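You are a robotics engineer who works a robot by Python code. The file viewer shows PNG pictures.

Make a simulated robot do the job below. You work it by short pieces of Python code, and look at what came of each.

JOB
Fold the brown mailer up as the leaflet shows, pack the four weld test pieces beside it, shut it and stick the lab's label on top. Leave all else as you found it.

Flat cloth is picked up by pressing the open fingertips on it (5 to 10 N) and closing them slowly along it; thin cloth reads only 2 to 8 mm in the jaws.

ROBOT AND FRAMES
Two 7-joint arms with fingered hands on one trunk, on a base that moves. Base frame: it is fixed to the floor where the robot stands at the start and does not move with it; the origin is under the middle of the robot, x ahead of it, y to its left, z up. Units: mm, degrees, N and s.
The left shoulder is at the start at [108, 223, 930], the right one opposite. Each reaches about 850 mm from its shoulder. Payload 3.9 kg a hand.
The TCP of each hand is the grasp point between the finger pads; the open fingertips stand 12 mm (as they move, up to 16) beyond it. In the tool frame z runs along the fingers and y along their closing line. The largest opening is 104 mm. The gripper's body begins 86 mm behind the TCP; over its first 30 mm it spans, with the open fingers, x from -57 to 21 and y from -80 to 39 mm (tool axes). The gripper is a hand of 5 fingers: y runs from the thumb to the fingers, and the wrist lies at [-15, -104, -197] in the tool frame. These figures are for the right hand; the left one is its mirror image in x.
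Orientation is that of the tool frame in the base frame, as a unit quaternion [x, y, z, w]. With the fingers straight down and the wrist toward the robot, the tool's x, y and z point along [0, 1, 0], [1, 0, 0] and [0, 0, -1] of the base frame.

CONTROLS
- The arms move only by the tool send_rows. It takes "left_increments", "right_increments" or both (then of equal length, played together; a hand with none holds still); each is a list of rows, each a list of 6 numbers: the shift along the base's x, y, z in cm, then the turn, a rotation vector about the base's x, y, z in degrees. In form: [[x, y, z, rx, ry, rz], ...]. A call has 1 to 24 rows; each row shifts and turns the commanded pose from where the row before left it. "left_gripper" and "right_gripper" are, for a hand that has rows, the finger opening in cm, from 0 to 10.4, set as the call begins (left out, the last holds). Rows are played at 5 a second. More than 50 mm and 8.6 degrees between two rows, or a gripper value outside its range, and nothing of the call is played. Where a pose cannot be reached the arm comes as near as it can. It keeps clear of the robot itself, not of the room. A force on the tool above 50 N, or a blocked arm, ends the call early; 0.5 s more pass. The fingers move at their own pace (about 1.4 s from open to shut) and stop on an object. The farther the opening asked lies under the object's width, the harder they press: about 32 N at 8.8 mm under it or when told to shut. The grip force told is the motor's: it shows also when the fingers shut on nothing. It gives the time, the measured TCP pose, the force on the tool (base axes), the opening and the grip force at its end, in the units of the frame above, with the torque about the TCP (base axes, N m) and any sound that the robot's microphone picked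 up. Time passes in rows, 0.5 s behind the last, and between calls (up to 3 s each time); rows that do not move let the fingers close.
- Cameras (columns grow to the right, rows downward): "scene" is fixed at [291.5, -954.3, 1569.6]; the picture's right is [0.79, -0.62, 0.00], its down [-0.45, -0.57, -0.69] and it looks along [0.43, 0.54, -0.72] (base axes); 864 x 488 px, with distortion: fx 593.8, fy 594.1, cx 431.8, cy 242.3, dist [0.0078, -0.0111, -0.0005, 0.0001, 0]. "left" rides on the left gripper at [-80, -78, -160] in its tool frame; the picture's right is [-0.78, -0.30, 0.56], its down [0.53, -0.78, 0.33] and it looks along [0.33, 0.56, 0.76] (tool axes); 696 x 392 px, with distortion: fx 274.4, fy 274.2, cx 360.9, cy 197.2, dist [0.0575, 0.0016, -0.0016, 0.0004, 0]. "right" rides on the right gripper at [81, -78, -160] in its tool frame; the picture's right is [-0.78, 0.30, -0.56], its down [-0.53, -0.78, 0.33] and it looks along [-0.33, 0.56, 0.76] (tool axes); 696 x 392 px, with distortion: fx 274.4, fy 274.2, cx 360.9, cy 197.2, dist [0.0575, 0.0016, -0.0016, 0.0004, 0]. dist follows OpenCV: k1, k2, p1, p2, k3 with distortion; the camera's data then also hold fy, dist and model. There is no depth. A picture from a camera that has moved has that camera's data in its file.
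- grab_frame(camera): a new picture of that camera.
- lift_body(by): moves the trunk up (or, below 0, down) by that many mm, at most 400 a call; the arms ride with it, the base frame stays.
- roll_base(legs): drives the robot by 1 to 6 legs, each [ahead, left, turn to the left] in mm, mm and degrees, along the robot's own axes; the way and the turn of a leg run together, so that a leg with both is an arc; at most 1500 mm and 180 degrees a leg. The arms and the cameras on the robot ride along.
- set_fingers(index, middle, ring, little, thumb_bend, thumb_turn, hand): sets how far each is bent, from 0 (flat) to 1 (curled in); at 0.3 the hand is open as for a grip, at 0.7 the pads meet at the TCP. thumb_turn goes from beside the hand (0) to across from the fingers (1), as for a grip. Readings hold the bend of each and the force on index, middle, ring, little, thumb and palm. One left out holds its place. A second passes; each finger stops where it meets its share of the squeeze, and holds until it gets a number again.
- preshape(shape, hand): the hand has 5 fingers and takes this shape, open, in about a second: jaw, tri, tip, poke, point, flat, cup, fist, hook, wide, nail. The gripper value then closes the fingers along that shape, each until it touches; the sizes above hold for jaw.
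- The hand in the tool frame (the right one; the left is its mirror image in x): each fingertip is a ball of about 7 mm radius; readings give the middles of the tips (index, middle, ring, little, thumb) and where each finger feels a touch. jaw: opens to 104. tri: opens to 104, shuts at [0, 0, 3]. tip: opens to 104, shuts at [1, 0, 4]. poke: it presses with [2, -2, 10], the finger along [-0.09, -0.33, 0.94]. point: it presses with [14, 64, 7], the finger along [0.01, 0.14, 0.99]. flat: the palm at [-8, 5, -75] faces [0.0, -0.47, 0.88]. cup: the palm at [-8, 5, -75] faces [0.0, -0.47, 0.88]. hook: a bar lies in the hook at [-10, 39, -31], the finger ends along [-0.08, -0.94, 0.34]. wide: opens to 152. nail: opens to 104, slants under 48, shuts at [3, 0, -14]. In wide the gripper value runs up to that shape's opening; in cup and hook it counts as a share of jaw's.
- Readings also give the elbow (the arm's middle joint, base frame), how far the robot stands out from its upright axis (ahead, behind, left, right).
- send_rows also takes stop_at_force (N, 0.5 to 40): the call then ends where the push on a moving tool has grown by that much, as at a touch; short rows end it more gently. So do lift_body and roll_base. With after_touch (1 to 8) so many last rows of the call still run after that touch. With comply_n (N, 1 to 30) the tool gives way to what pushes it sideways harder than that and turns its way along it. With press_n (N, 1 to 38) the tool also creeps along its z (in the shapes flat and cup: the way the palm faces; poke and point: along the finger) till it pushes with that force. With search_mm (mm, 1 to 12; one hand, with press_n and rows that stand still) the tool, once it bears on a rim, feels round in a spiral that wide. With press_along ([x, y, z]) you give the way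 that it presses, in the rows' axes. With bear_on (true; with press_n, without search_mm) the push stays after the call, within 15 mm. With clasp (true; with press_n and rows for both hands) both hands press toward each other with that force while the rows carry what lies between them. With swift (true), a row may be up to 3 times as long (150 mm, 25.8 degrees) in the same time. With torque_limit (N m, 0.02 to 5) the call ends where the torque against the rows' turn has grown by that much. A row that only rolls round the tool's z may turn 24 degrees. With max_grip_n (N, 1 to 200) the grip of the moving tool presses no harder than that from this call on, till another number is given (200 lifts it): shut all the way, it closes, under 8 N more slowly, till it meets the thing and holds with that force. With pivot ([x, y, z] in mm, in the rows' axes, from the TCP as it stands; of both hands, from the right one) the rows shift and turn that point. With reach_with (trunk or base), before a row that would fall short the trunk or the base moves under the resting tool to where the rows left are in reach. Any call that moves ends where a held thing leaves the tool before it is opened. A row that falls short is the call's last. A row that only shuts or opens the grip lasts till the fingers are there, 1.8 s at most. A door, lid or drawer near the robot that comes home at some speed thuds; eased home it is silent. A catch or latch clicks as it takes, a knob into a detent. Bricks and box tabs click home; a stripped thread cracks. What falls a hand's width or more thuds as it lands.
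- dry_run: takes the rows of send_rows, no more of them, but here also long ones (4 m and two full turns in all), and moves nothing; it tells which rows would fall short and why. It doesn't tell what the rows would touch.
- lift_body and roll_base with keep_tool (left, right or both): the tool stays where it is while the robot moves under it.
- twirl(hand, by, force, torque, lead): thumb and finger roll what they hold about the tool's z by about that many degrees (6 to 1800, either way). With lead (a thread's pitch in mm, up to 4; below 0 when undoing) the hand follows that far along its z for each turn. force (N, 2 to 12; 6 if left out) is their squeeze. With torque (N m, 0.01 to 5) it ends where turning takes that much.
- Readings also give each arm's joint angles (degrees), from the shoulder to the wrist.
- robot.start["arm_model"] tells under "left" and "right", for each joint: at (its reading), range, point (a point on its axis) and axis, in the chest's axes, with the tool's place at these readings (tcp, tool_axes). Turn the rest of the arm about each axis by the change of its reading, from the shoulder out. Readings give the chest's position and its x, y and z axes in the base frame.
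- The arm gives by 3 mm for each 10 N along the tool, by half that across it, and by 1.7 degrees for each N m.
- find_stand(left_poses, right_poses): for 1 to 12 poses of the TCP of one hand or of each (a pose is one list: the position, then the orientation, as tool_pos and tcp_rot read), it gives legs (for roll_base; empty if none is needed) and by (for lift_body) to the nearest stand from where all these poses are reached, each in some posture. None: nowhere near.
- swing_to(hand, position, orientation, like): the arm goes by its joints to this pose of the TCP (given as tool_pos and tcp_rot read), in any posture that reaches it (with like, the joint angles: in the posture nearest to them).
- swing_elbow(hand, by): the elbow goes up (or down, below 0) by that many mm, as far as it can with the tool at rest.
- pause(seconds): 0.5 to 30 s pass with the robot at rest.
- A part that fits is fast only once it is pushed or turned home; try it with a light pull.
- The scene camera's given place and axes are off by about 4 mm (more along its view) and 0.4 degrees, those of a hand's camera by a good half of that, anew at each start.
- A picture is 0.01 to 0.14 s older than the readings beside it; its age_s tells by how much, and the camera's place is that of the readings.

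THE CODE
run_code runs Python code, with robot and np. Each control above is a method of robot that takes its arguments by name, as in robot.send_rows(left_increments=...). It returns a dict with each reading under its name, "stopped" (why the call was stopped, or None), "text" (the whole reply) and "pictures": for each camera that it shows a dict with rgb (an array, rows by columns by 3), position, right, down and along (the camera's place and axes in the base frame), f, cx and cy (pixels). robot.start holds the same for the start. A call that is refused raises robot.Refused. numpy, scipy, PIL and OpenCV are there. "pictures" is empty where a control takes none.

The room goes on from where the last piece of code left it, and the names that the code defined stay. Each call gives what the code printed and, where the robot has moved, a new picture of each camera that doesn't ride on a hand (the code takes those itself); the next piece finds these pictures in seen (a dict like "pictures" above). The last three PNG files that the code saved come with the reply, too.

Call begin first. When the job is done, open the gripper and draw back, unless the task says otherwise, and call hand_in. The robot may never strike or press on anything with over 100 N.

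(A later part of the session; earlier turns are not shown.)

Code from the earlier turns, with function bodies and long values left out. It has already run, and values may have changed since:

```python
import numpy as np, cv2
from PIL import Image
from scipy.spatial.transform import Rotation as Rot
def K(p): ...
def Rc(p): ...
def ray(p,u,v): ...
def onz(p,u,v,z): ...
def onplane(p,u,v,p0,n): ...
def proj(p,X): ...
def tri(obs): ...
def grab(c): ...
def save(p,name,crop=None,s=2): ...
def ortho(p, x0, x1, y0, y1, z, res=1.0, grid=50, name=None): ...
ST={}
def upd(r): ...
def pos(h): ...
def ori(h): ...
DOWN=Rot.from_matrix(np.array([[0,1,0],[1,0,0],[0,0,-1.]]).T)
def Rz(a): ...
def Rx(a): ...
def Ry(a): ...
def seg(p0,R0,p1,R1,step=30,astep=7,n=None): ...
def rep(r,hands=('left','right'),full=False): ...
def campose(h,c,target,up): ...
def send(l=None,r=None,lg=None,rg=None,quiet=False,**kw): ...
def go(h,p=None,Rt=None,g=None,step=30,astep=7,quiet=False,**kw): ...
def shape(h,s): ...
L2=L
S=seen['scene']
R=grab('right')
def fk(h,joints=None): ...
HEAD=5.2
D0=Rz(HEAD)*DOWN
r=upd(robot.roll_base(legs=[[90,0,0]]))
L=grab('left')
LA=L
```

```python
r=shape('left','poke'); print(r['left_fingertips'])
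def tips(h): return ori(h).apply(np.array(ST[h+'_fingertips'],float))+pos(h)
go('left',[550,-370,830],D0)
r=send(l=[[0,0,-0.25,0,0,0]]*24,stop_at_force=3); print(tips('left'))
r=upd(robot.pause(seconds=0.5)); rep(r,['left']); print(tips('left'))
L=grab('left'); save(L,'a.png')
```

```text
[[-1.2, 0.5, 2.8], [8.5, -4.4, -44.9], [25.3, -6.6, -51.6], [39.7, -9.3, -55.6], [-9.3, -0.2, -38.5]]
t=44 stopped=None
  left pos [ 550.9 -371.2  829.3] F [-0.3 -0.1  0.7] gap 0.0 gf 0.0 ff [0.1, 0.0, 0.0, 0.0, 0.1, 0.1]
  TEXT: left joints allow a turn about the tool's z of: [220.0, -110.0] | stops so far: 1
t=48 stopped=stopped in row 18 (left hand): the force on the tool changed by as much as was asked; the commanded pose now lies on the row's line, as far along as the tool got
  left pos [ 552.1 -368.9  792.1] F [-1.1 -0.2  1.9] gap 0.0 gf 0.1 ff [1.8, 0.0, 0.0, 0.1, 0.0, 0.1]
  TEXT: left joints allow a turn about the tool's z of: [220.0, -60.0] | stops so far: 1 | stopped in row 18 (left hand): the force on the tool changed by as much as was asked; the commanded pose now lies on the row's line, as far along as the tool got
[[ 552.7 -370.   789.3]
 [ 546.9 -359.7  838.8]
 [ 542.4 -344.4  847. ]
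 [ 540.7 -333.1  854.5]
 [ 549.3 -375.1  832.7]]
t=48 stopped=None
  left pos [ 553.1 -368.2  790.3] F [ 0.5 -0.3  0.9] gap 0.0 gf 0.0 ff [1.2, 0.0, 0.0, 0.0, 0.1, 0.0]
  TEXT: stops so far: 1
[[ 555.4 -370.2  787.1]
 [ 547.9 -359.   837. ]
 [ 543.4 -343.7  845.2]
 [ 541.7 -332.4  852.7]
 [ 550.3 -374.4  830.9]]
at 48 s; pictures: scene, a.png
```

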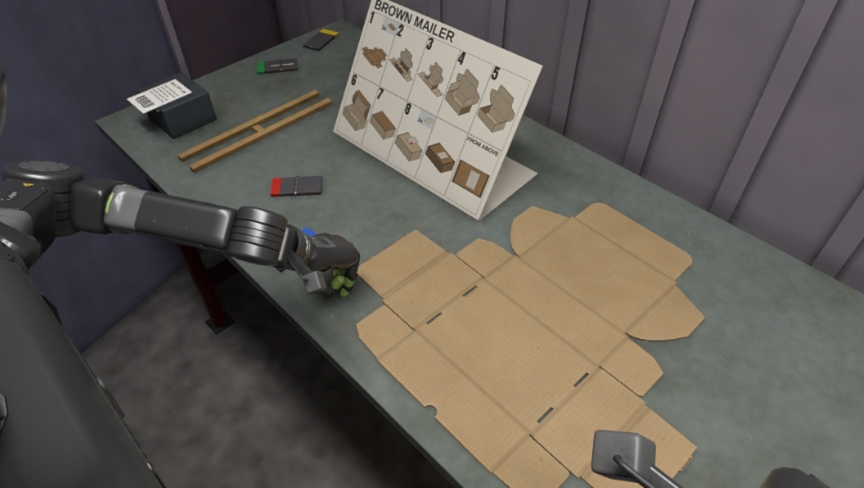

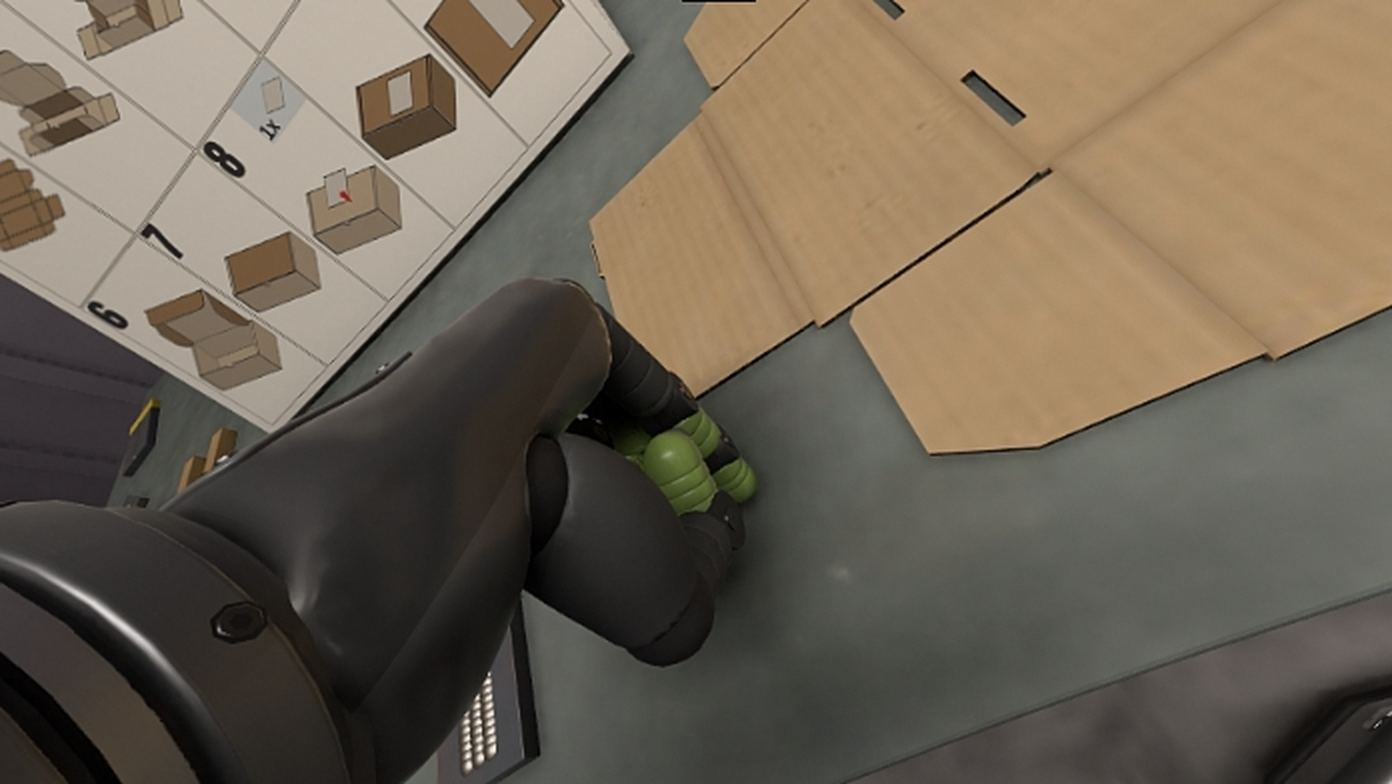

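```python
V=[('left',LA),('left',L)]
go('left',[560,-380,900],D0,quiet=True); shape('left','fist'); shape('right','fist')
for p,Rt in [([660,-480,900],D0),([700,-520,920],Rz(-40)*D0),([620,-620,950],Rz(15)*D0),([720,-600,900],Rz(-20)*D0),([600,-500,960],Rz(-60)*Ry(-15)*D0)]:
    go('left',p,Rt,quiet=True); robot.pause(seconds=0.5); V.append(('left',grab('left')))
go('left',[520,-350,1000],D0,quiet=True)
for p,Rt in [([680,-760,900],D0),([700,-720,920],Rz(40)*D0),([620,-640,950],Rz(-15)*D0),([740,-640,900],Rz(20)*D0),([600,-760,960],Rz(60)*Ry(-15)*D0),([640,-820,1000],Rz(15)*D0)]:
    go('right',p,Rt,quiet=True); robot.pause(seconds=0.5); V.append(('right',grab('right')))
go('right',[520,-1000,1000],D0)
V.append(('scene',S))
ims=[ortho(p,480,1130,-950,-280,783,1.5,50) for h,p in V]
ims+= [np.zeros_like(ims[0])]*(16-len(ims))
Image.fromarray(np.vstack([np.hstack(ims[i*4:i*4+4]) for i in range(4)])).save('a.png')
```

```text
t=85 stopped=None
  right pos [  520.  -1002.    998.9] F [ 0.4 -0.5 -0.3] gap 96.1 gf 0.0 ff [0.0, 0.0, 0.1, 0.0, 0.1, 0.1]
  TEXT: right joints allow a turn about the tool's z of: [60.0, -210.0] | stops so far: 1
at 85 s; pictures: scene, a.png
```

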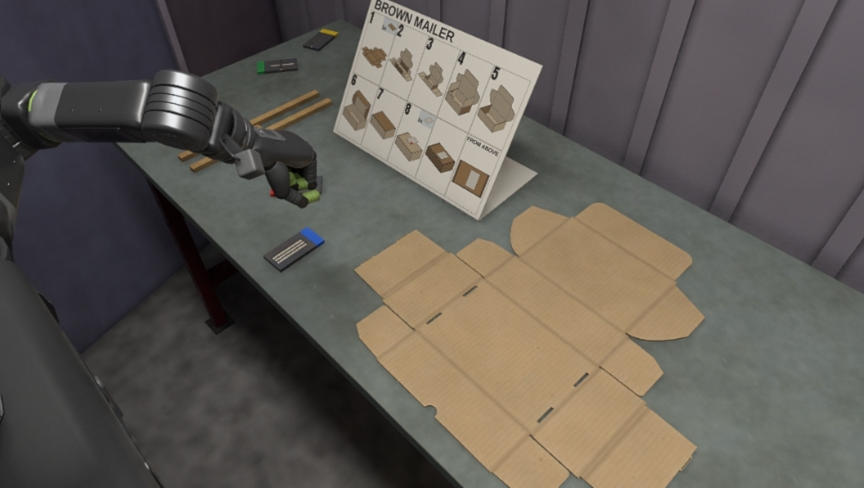

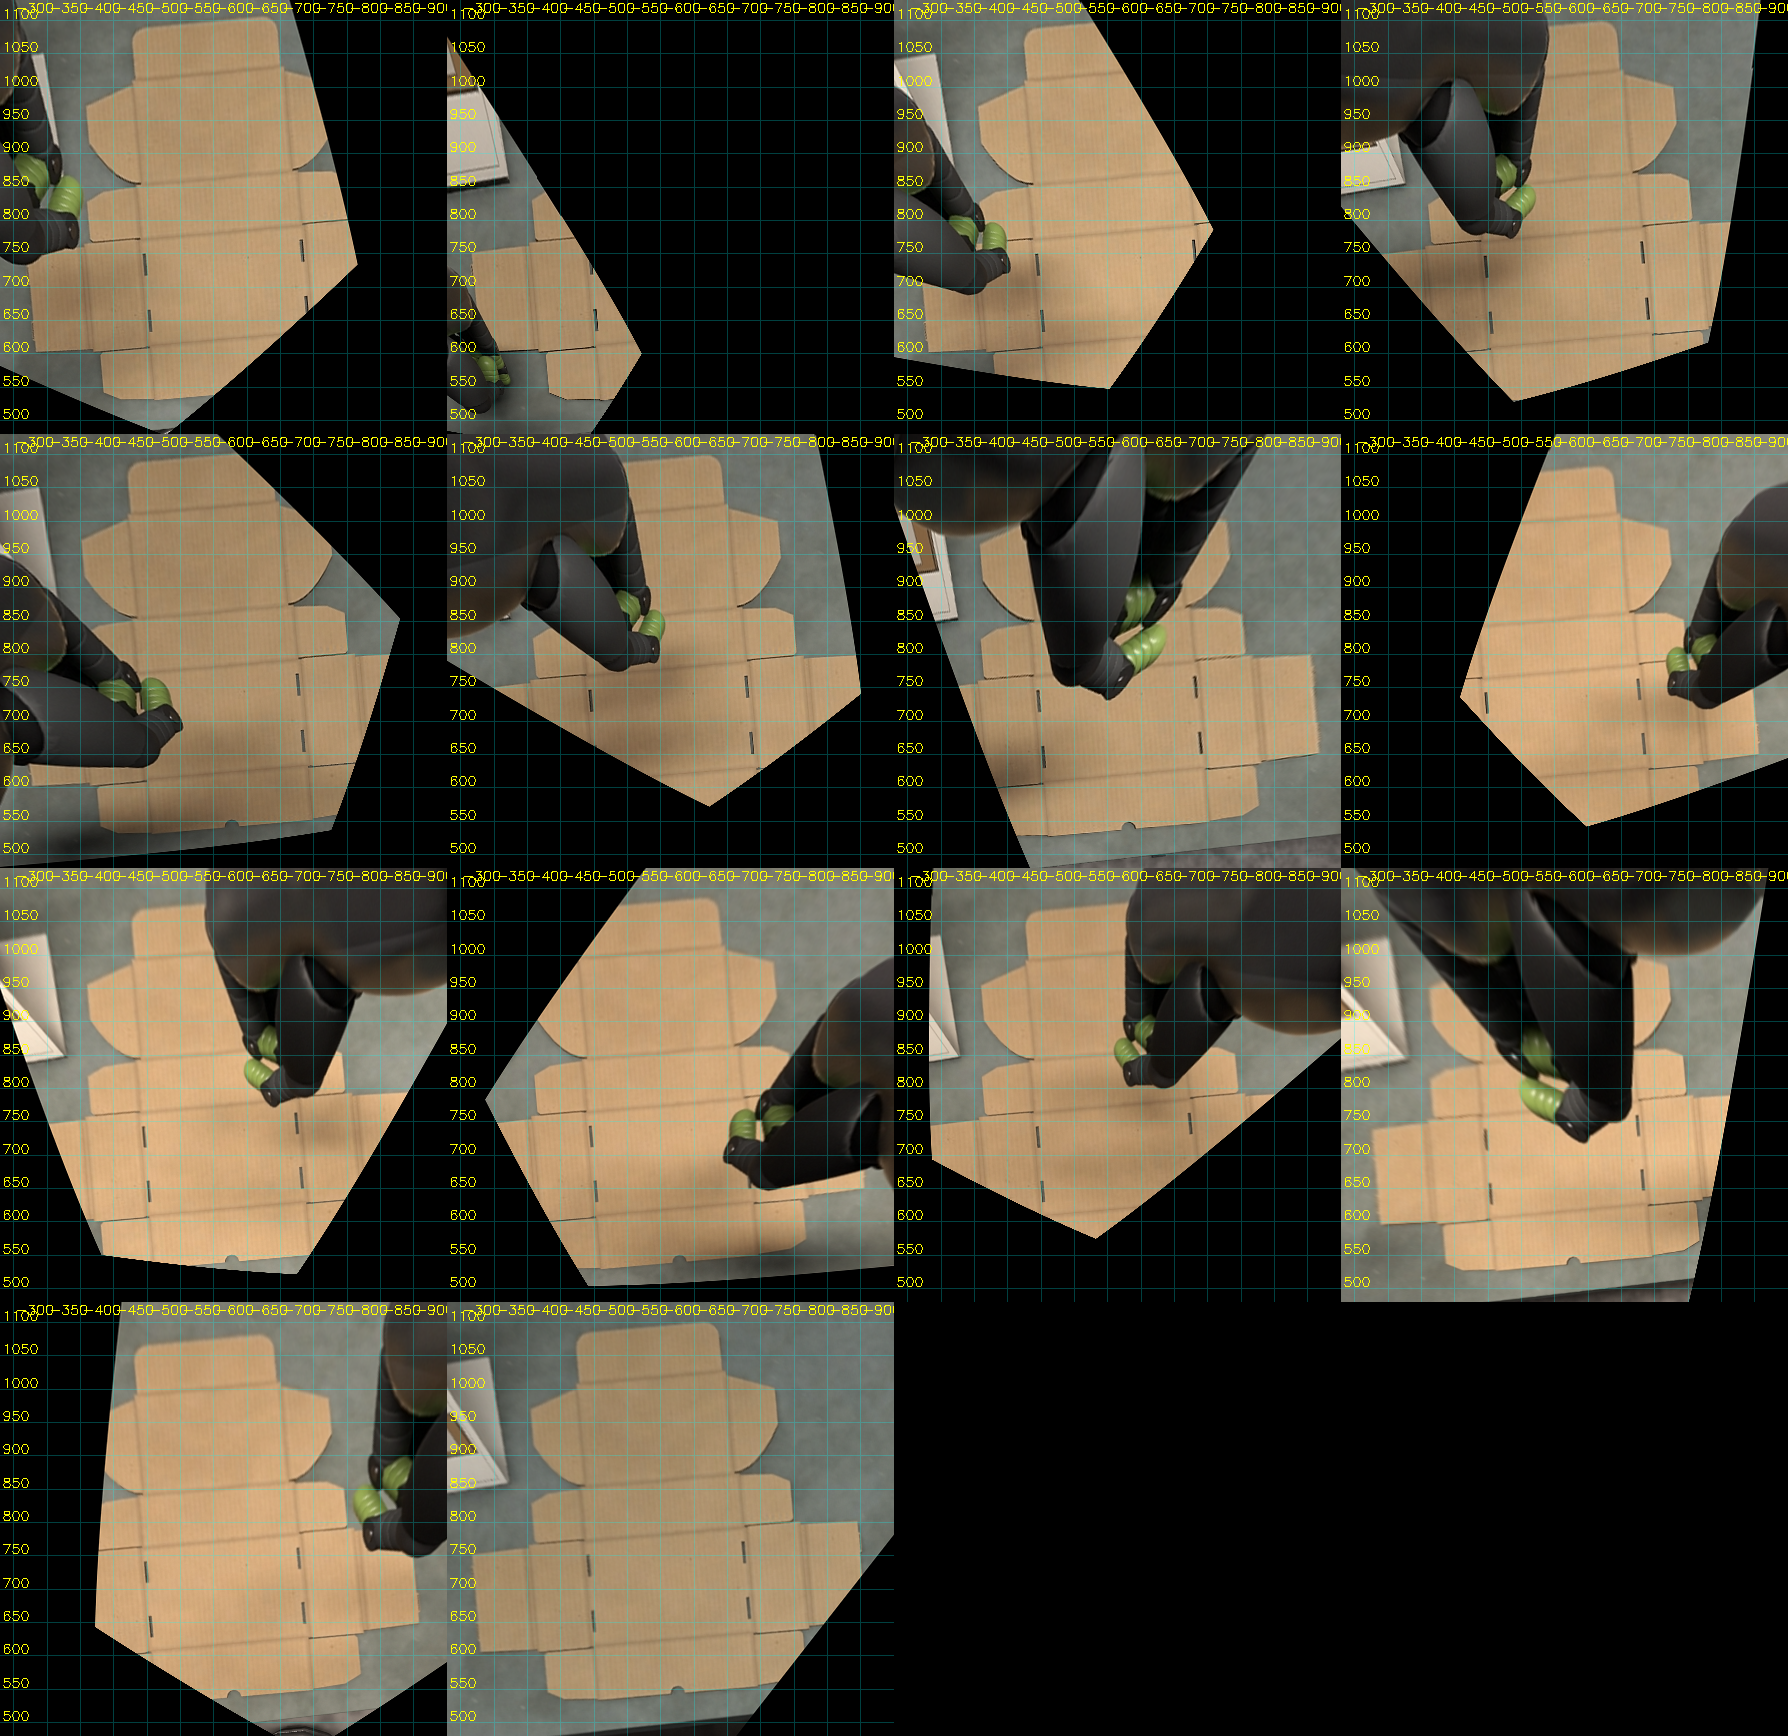

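```python
from scipy.optimize import least_squares
F777={'sLB':(739,-488),'sLF':(654,-496),'sRB':(759,-722),'sRF':(674,-730),'notch':(552,-623),'inLF':(608,-325),'inLB':(755,-313),'inRB':(806,-894),'eLF':(547,-428),'eLB':(832,-403),'eRB':(867,-793),'wL1':(975,-402),'wR1':(1007,-769),'lidL':(1010,-472),'lidR':(1030,-693),'flL':(1085,-477),'flR':(1100,-680),'wL0':(858,-462),'wR0':(880,-725),'nLF':(608,-418),'nLB':(770,-403),'nRB':(805,-800),'nRF':(641,-815)}
ZB=783
FP={k:onz(S,*proj(S,[x,y,777])[0],ZB) for k,(x,y) in F777.items()}
def feat(im):
    f=im.astype('f4')+1; g=f.sum(2); return cv2.GaussianBlur(np.log(g),(0,0),1.5)+2*cv2.GaussianBlur(np.log(f[...,0]/f[...,2]),(0,0),1.5)
obs=[]
for i,(h,p) in enumerate(V):
    for k,X in FP.items():
        if h=='scene': obs.append((i,k,proj(S,X)[0],1)); continue
        uv=proj(p,X)[0]
        if not(15<uv[0]<681 and 15<uv[1]<377) or (X-p['position'])@p['along']<0: continue
        T=ortho(S,X[0]-22,X[0]+22,X[1]-22,X[1]+22,ZB,0.5,0); I=ortho(p,X[0]-46,X[0]+46,X[1]-46,X[1]+46,ZB,0.5,0)
        m=cv2.matchTemplate(feat(I),feat(T),cv2.TM_CCOEFF_NORMED); _,sc,_,loc=cv2.minMaxLoc(m)
        if sc>0.85 and 0<loc[0]<96 and 0<loc[1]<96:
            Y=X+np.array([-(loc[1]-48)*.5,-(loc[0]-48)*.5,0]); obs.append((i,k,proj(p,Y)[0],sc))
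print(len(obs),[sum(o[0]==i for o in obs) for i in range(len(V))])
def corr(p,d):
    q=dict(p); M=Rc(p).T; q['position']=np.array(p['position'])+M@d[:3]; M2=M@Rot.from_rotvec(np.radians(d[3:6])).as_matrix()
    q['right'],q['down'],q['along']=M2.T; return q
keys=list(FP); ci={'left':0,'right':1,'scene':2}; nV=len(V)
def unpack(x): return x[:18].reshape(3,6),x[18],x[19:19+2*len(keys)].reshape(-1,2),x[19+2*len(keys):].reshape(-1,6)
def res(x):
    C,z,XY,N=unpack(x); cams=[corr(p,C[ci[h]]+(N[i] if h!='scene' else 0)) for i,(h,p) in enumerate(V)]
    out=[(proj(cams[i],[*XY[keys.index(k)],z])[0]-uv)/0.7 for i,k,uv,s in obs]
    return np.concatenate([np.concatenate(out),C[0]/[2,2,3,.25,.25,.25],C[1]/[2,2,3,.25,.25,.25],C[2]/[3,3,6,.4,.4,.4],[(z-783)/1.5],(N/[.7,.7,.7,.12,.12,.12]).ravel()])
x0=np.concatenate([np.zeros(18),[783],np.array([FP[k][:2] for k in keys]).ravel(),np.zeros(6*nV)])
sol=least_squares(res,x0,loss='soft_l1',max_nfev=30)
C,z,XY,N=unpack(sol.x); np.set_printoptions(precision=2); print(C,z); print(N.std(0)); rr=res(sol.x)[:2*len(obs)]*0.7; print(np.median(abs(rr)),np.sort(abs(rr))[-10:])
for k,xy in zip(keys,XY): print(k,xy)
np.set_printoptions(precision=1)
```

```text
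176 [15, 6, 8, 13, 13, 12, 14, 8, 11, 10, 12, 18, 13, 23]
[[ 0.56  2.45  1.23 -0.27  0.09  0.23]
 [ 1.31  0.13 -5.09  0.06  0.09  0.14]
 [ 0.43  2.   -1.58 -0.13 -0.28  0.07]] 782.6794062345685
[0.24 0.31 0.23 0.07 0.05 0.05]
0.15401015678777696 [ 5.24  5.27  6.2   7.22  8.42  8.68  9.3  10.76 11.04 19.27]
sLB [ 728.72 -492.86]
sLF [ 644.48 -500.87]
sRB [ 748.2  -725.12]
sRF [ 664.73 -733.03]
notch [ 543.99 -627.68]
inLF [ 598.83 -330.62]
inLB [ 743.43 -320.02]
inRB [ 795.33 -895.09]
eLF [ 539.22 -433.59]
eLB [ 820.33 -408.38]
eRB [ 855.35 -794.9 ]
wL1 [ 961.46 -407.4 ]
wR1 [ 992.51 -771.65]
lidL [ 995.99 -477.06]
lidR [1015.82 -695.55]
flL [1069.93 -481.73]
flR [1084.7  -683.11]
wL0 [ 846.4  -466.48]
wR0 [ 868.14 -727.56]
nLF [ 598.74 -423.61]
nLB [ 759.3  -408.54]
nRB [ 793.85 -801.9 ]
nRF [ 641.88 -808.49]
at 85 s; pictures: none, as the robot has not moved
```

```python
CAL={h:C[ci[h]].copy() for h in ci}
def grab(c): return corr(robot.grab_frame(camera=c)['pictures'][c],CAL[c])
def scn(): return corr(seen['scene'],CAL['scene'])
ZT=781.0
BF={'o':np.array([696.5,-613.0,ZT]),'a':5.05}
def W(u,v=None,w=None):
    b=np.array(u if v is None else [u,v,w],float); return Rz(BF['a']).apply(b)+BF['o']
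def Bc(X): return Rz(-BF['a']).apply(np.array(X,float)-BF['o'])
def inB(p):
    q=dict(p); q['position']=Bc(p['position'])
    for k in('right','down','along'): q[k]=Rz(-BF['a']).apply(p[k])
    return q
VC=[corr(p,CAL[h]+(N[i] if h!='scene' else 0)) for i,(h,p) in enumerate(V)]
ims=np.array([ortho(inB(p),-180,420,-310,310,1.7,0.4,0) for p in VC[:7]]).astype('f4')
ims[(ims.sum(3)<200)&(ims[...,0]<60)]=np.nan
import warnings; warnings.simplefilter('ignore')
m=np.nan_to_num(np.nanmedian(ims,0)).astype('u1').copy()
ov=m.copy()
for x in range(-160,420,20): r=int((420-x)/.4); cv2.line(ov,(0,r),(1550,r),(0,255,255),1); cv2.putText(m,str(x),(2,r-2),0,0.45,(255,255,0),1)
for y in range(-300,310,20): c=int((310-y)/.4); cv2.line(ov,(c,0),(c,1500),(0,255,255),1); cv2.putText(m,str(y),(c+2,12),0,0.45,(255,255,0),1)
Image.fromarray(cv2.addWeighted(m,.85,ov,.15,0)).save('a.png')
```

```text
at 85 s; pictures: a.png
```

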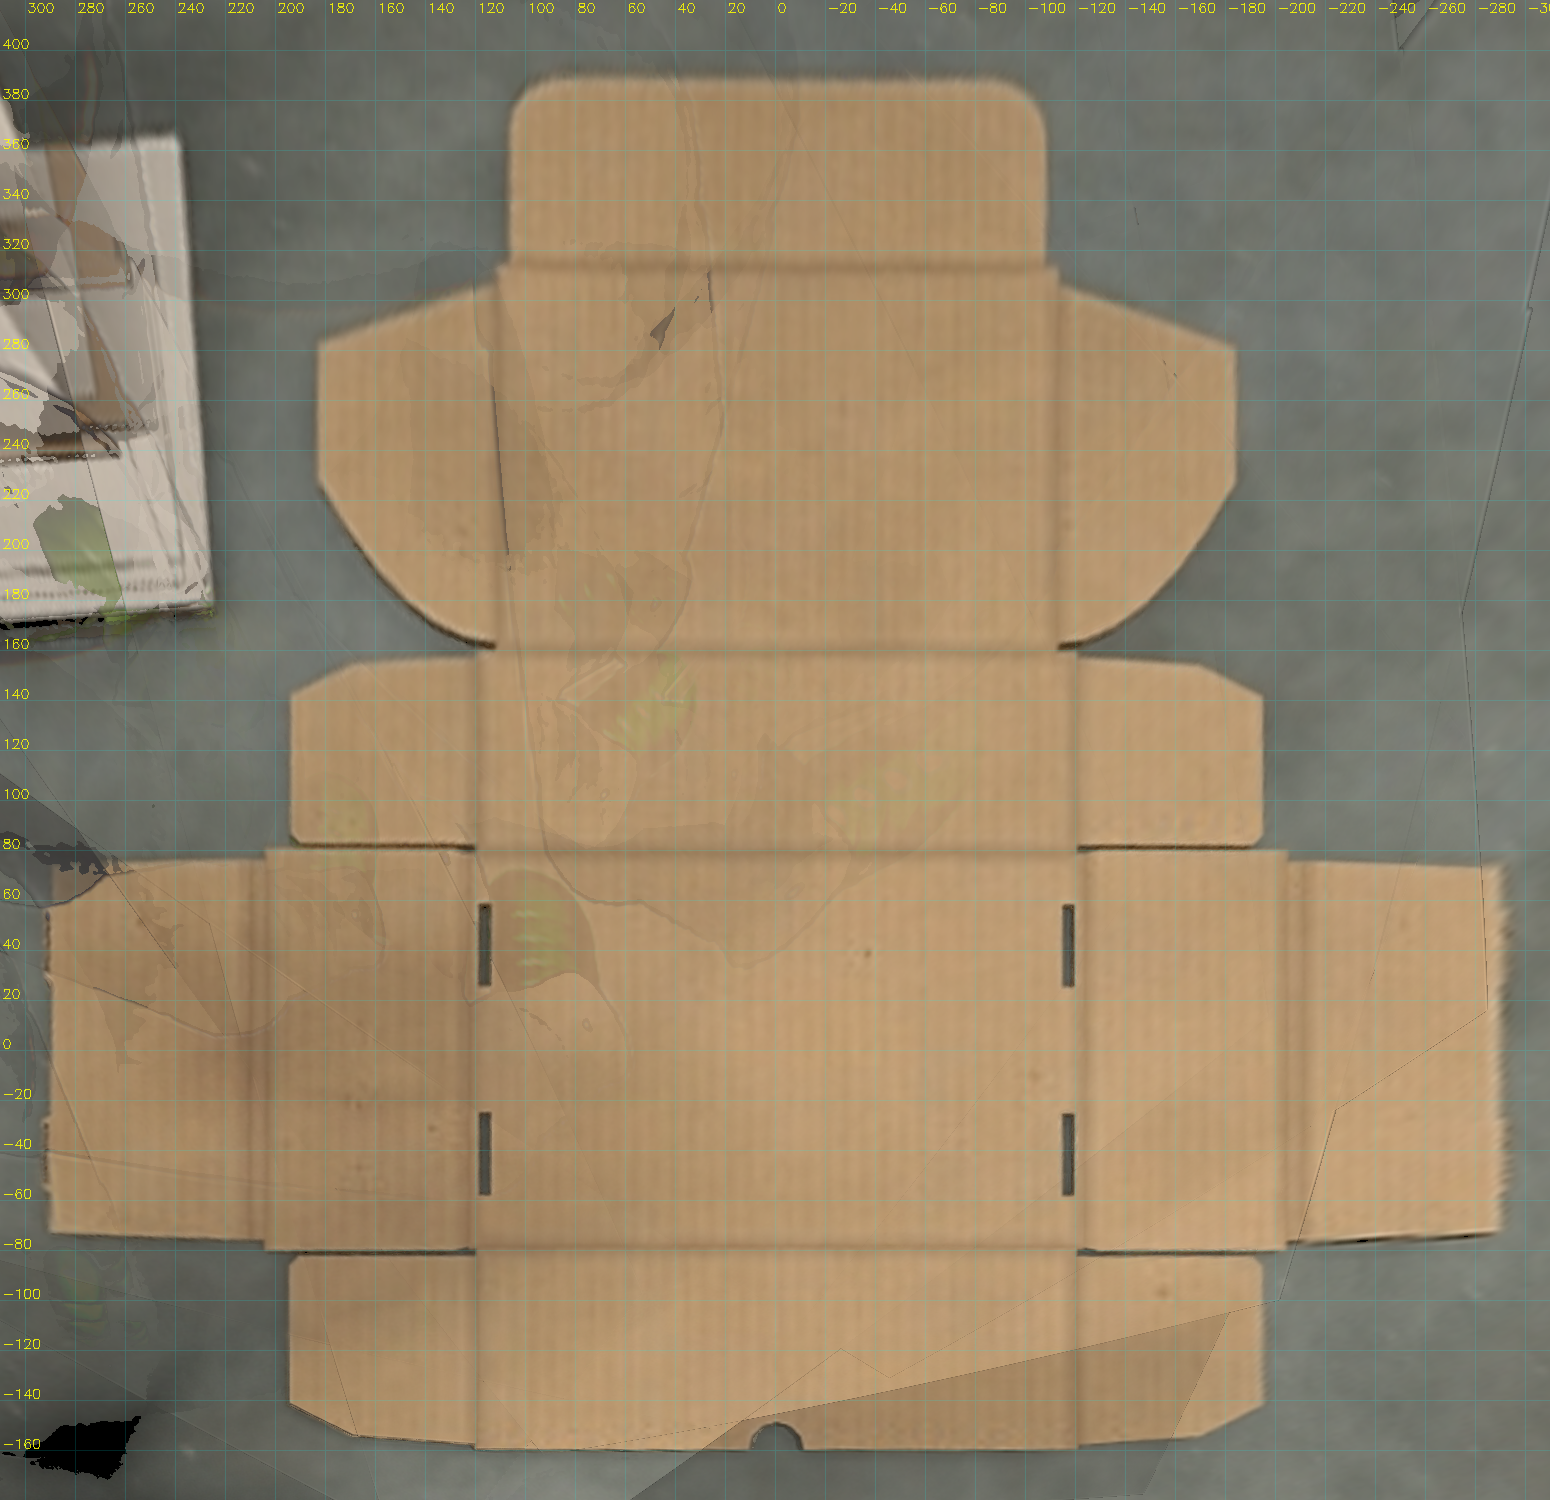

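```python
r=shape('right','nail'); print(r['right_fingertips'],r['right_bend'],r['right_finger_gap'])
go('right',[600,-760,950],D0,g=4.0); print(ST['right_fingertips'],ST['right_bend'],ST['right_finger_gap'])
p,Rt=campose('left',np.array([560,-580,1060.]),[690,-700,930],np.array([0,0,1.]))
print(p,Rt.as_matrix().T.round(2).tolist())
print(robot.dry_run(left_increments=seg(pos('left'),ori('left'),p,Rt,50,8))['text'])
```

```text
[[0.5, 54.3, 3.9], [-8.8, -4.2, -47.5], [-24.4, -9.0, -56.3], [-37.3, -8.4, -61.9], [0.6, -57.3, 3.5]] [0.33, 0.94, 0.97, 0.97, 0.33, 0.97] 93.1
t=88 stopped=None
  right pos [ 597.  -759.4  948.5] F [-0.6 -0.9  0.3] gap 40.4 gf 0.0 ff [0.0, 0.0, 0.1, 0.0, 0.0, 0.0]
  TEXT: right joints allow a turn about the tool's z of: [100.0, -240.0] | stops so far: 1
[[1.1, 26.3, -13.7], [-9.2, -4.2, -46.9], [-25.3, -6.9, -54.6], [-35.7, -8.3, -62.4], [1.2, -28.2, -15.7]] [0.65, 0.93, 0.95, 0.96, 0.43, 1.0] 40.4
[ 656.1 -673.3  918.3] [[0.49, 0.6, -0.63], [0.87, -0.4, 0.3], [-0.07, -0.69, -0.72]]
every row is in reach
left fingertips at the last pose, as now bent (base frame): [[654.0, -636.0, 964.0], [660.0, -627.0, 954.0], [665.0, -612.0, 947.0], [671.0, -603.0, 942.0], [664.0, -681.0, 952.0]]
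at 88 s; pictures: scene
```

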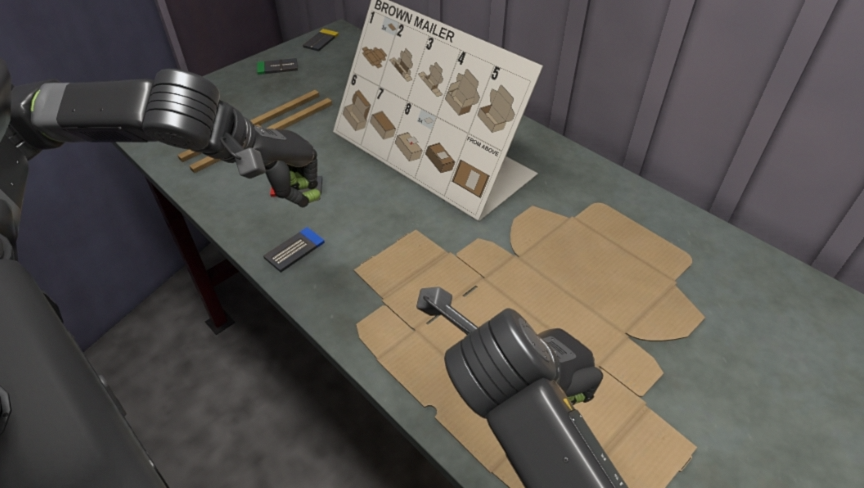

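```python
p,Rt=campose('left',np.array([590,-490,1000.]),[690,-760,900],np.array([0,0,1.]))
print(p,Rt.as_matrix().T.round(2).tolist())
print(robot.dry_run(left_increments=seg(pos('left'),ori('left'),p,Rt,50,8))['text'])
go('left',p,Rt); rep(ST,full=True)
L=grab('left'); save(L,'a.png'); R=grab('right'); save(R,'b.png')
uv=proj(L,pos('right'))[0].astype(int); save(L,'c.png',(uv[0]-70,uv[1]-100,uv[0]+70,uv[1]+20),8)
```

```text
[ 645.8 -650.3  904.1] [[0.78, 0.14, -0.61], [0.55, -0.63, 0.55], [-0.31, -0.76, -0.57]]
every row is in reach
left fingertips at the last pose, as now bent (base frame): [[657.0, -606.0, 940.0], [668.0, -602.0, 930.0], [680.0, -594.0, 921.0], [691.0, -590.0, 916.0], [647.0, -652.0, 939.0]]
t=92 stopped=None
  left pos [ 647.9 -650.7  906.7] F [0.6 0.8 0. ] gap 96.3 gf 0.0 ff [0.1, 0.1, 0.0, 0.1, 0.0, 0.0]
  TEXT: left joints allow a turn about the tool's z of: [40.0, -180.0] | stops so far: 1
t=92 stopped=None
  left pos [ 647.9 -650.7  906.7] F [0.6 0.8 0. ] gap 96.3 gf 0.0 ff [0.1, 0.1, 0.0, 0.1, 0.0, 0.0]
    q [0.862, 0.2, -0.269, 0.381] elbow [381.4, -314.8, 951.6] joints [49.8, 18.4, -47.5, 66.3, 123.8, -60.5, -44.8]
  right pos [ 597.7 -761.4  946.9] F [ 0.  -0.3  0.9] gap 40.4 gf 0.0 ff [0.0, 0.1, 0.0, 0.0, 0.0, 0.0]
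    q [0.676, 0.737, -0.003, -0.002] elbow [439.3, -1069.8, 1065.5] joints [68.0, 45.8, -64.3, 128.4, 44.7, -96.0, 70.7]
  TEXT: left joints allow a turn about the tool's z of: [40.0, -180.0] | stops so far: 1
at 92 s; pictures: scene, a.png, b.png, c.png
```

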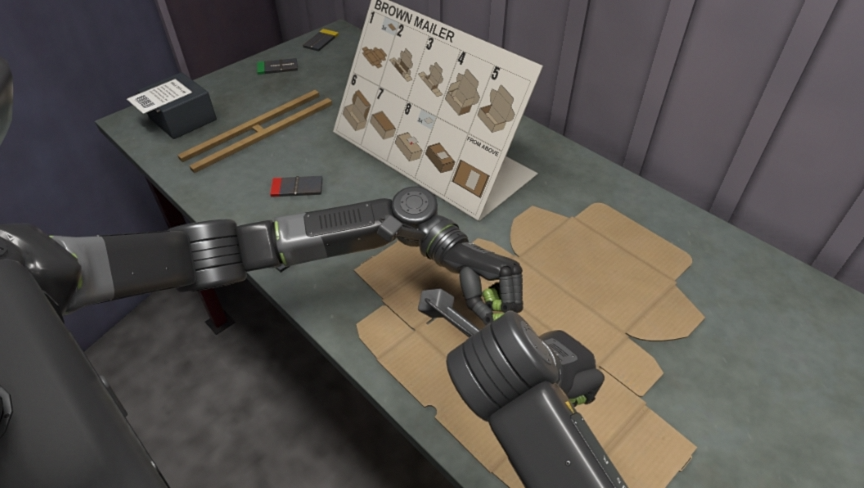

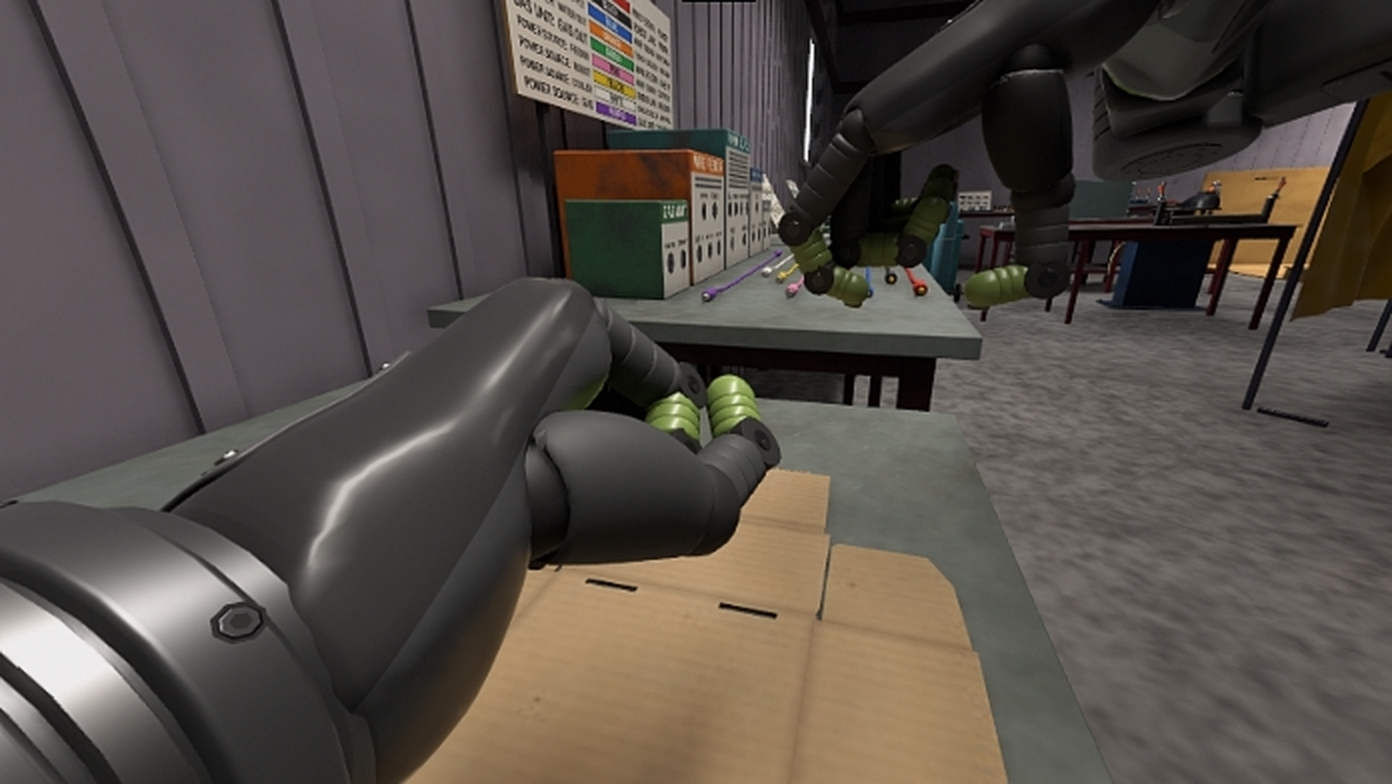

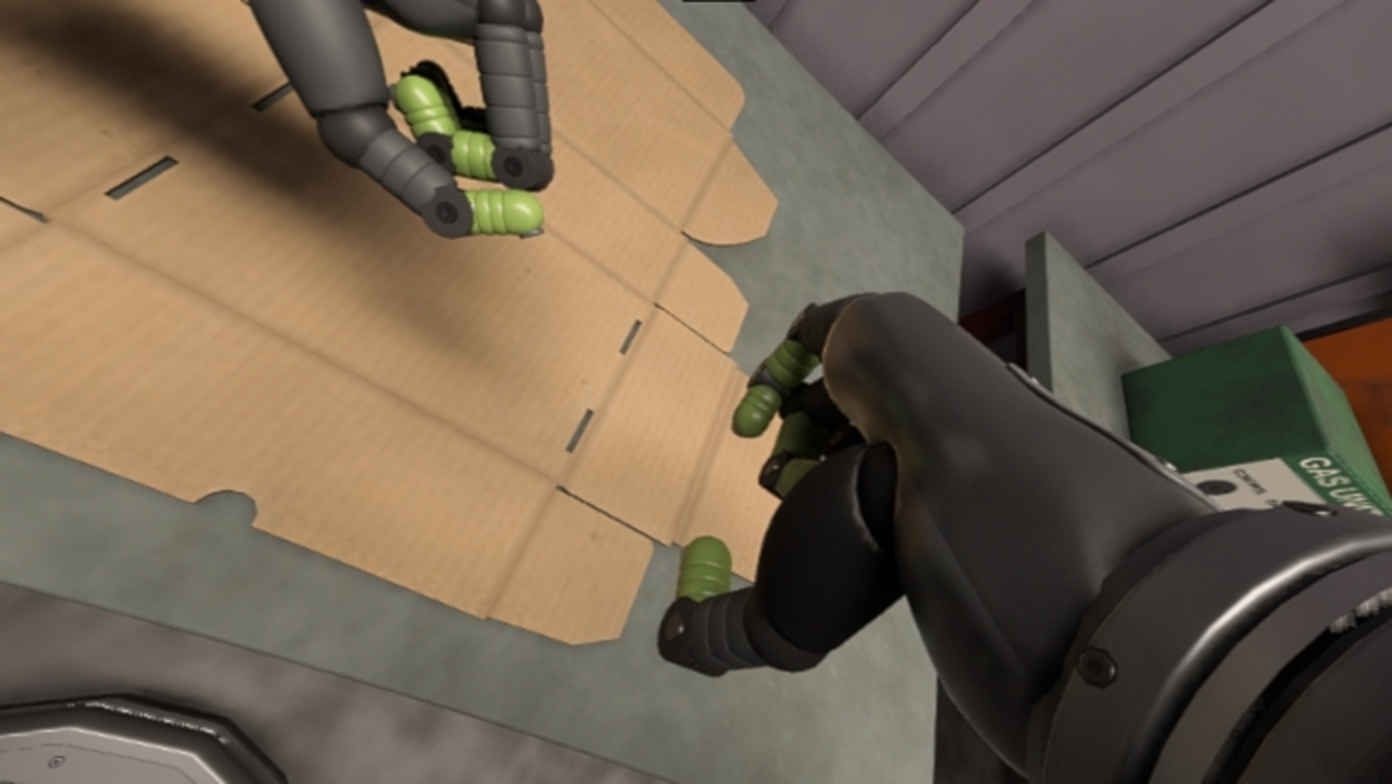

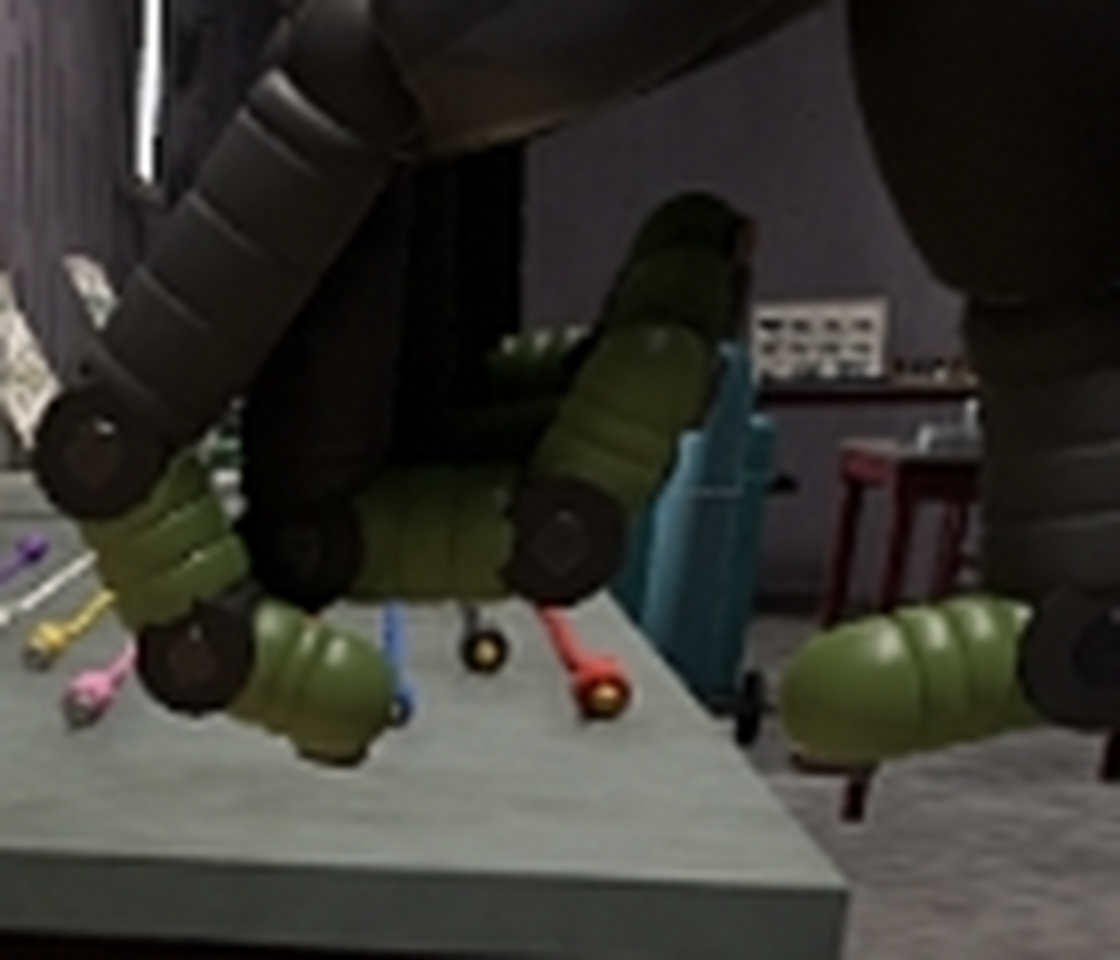

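```python
def RB(yaw=0,pitch=0,roll=0):
    # tool orientation in the blank frame: yaw about vertical; pitch>0 swings the fingertips toward tool y (forward); roll about tool y
    return Rz(BF['a']+yaw)*Ry(-pitch)*Rx(roll)*DOWN
def tipsB(h): return Bc(tips(h))
go('right',W(-170,-90,120),RB(0),quiet=True)
go('left',W(20,80,130),RB(-70),quiet=True); shape('left','jaw')
go('left',W(25,55,30),RB(-70),g=8.0); print(tipsB('left'))
r=send(l=[[0,0,-0.2,0,0,0]]*14,stop_at_force=2.5); print(tipsB('left'))
r=send(l=[[0,0,0,0,0,0]]*5,press_n=7,bear_on=True); print(tipsB('left'))
r=upd(robot.set_fingers(index=0.95,hand='right')); print(r['right_fingertips'],r['right_bend'])
L=grab('left'); save(L,'a.png'); R=grab('right'); save(R,'b.png')
```

```text
t=98 stopped=None
  left pos [ 716.7 -554.7  811.4] F [ 0.1  0.3 -0.4] gap 81.9 gf 0.1 ff [0.0, 0.1, 0.0, 0.0, 0.0, 0.1]
  TEXT: left joints allow a turn about the tool's z of: [40.0, -160.0] | stops so far: 1
[[ 35.6   9.8  26.8]
 [ 52.   15.3  26.4]
 [ 67.9  20.1  30.3]
 [ 81.4  26.1  45.5]
 [  8.6 102.   27.6]]
t=101 stopped=stopped in row 11 (left hand): the force on the tool changed by as much as was asked; the commanded pose now lies on the row's line, as far along as the tool got
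  left pos [ 716.4 -553.2  795.4] F [-0.1 -0.2  0.5] gap 82.0 gf 0.1 ff [0.1, 0.8, 0.0, 0.1, 0.0, 0.0]
  TEXT: left joints allow a turn about the tool's z of: [40.0, -160.0] | stops so far: 1 | stopped in row 11 (left hand): the force on the tool changed by as much as was asked; the commanded pose now lies on the row's line, as far along as the tool got
[[ 35.5  11.3  10.8]
 [ 51.8  16.9  10.4]
 [ 67.7  21.6  14.3]
 [ 81.2  27.6  29.5]
 [  8.5 103.5  11.6]]
t=102 stopped=None
  left pos [ 718.8 -556.   794.5] F [-0.5 -0.2  6.5] gap 81.5 gf 0.0 ff [0.0, 5.7, 0.1, 0.0, 0.9, 0.1]
  TEXT: left joints allow a turn about the tool's z of: [40.0, -160.0] | stops so far: 1
[[ 37.7   8.3  10.3]
 [ 53.1  15.9   9.9]
 [ 70.   18.7  13.9]
 [ 83.4  24.9  29.2]
 [ 10.5 100.4  10.2]]
[[5.5, -12.2, -49.4], [-9.2, -4.2, -46.9], [-25.3, -6.9, -54.6], [-35.7, -8.3, -62.4], [1.2, -28.2, -15.7]] [0.95, 0.93, 0.95, 0.96, 0.43, 1.0]
at 104 s; pictures: scene, a.png, b.png
```

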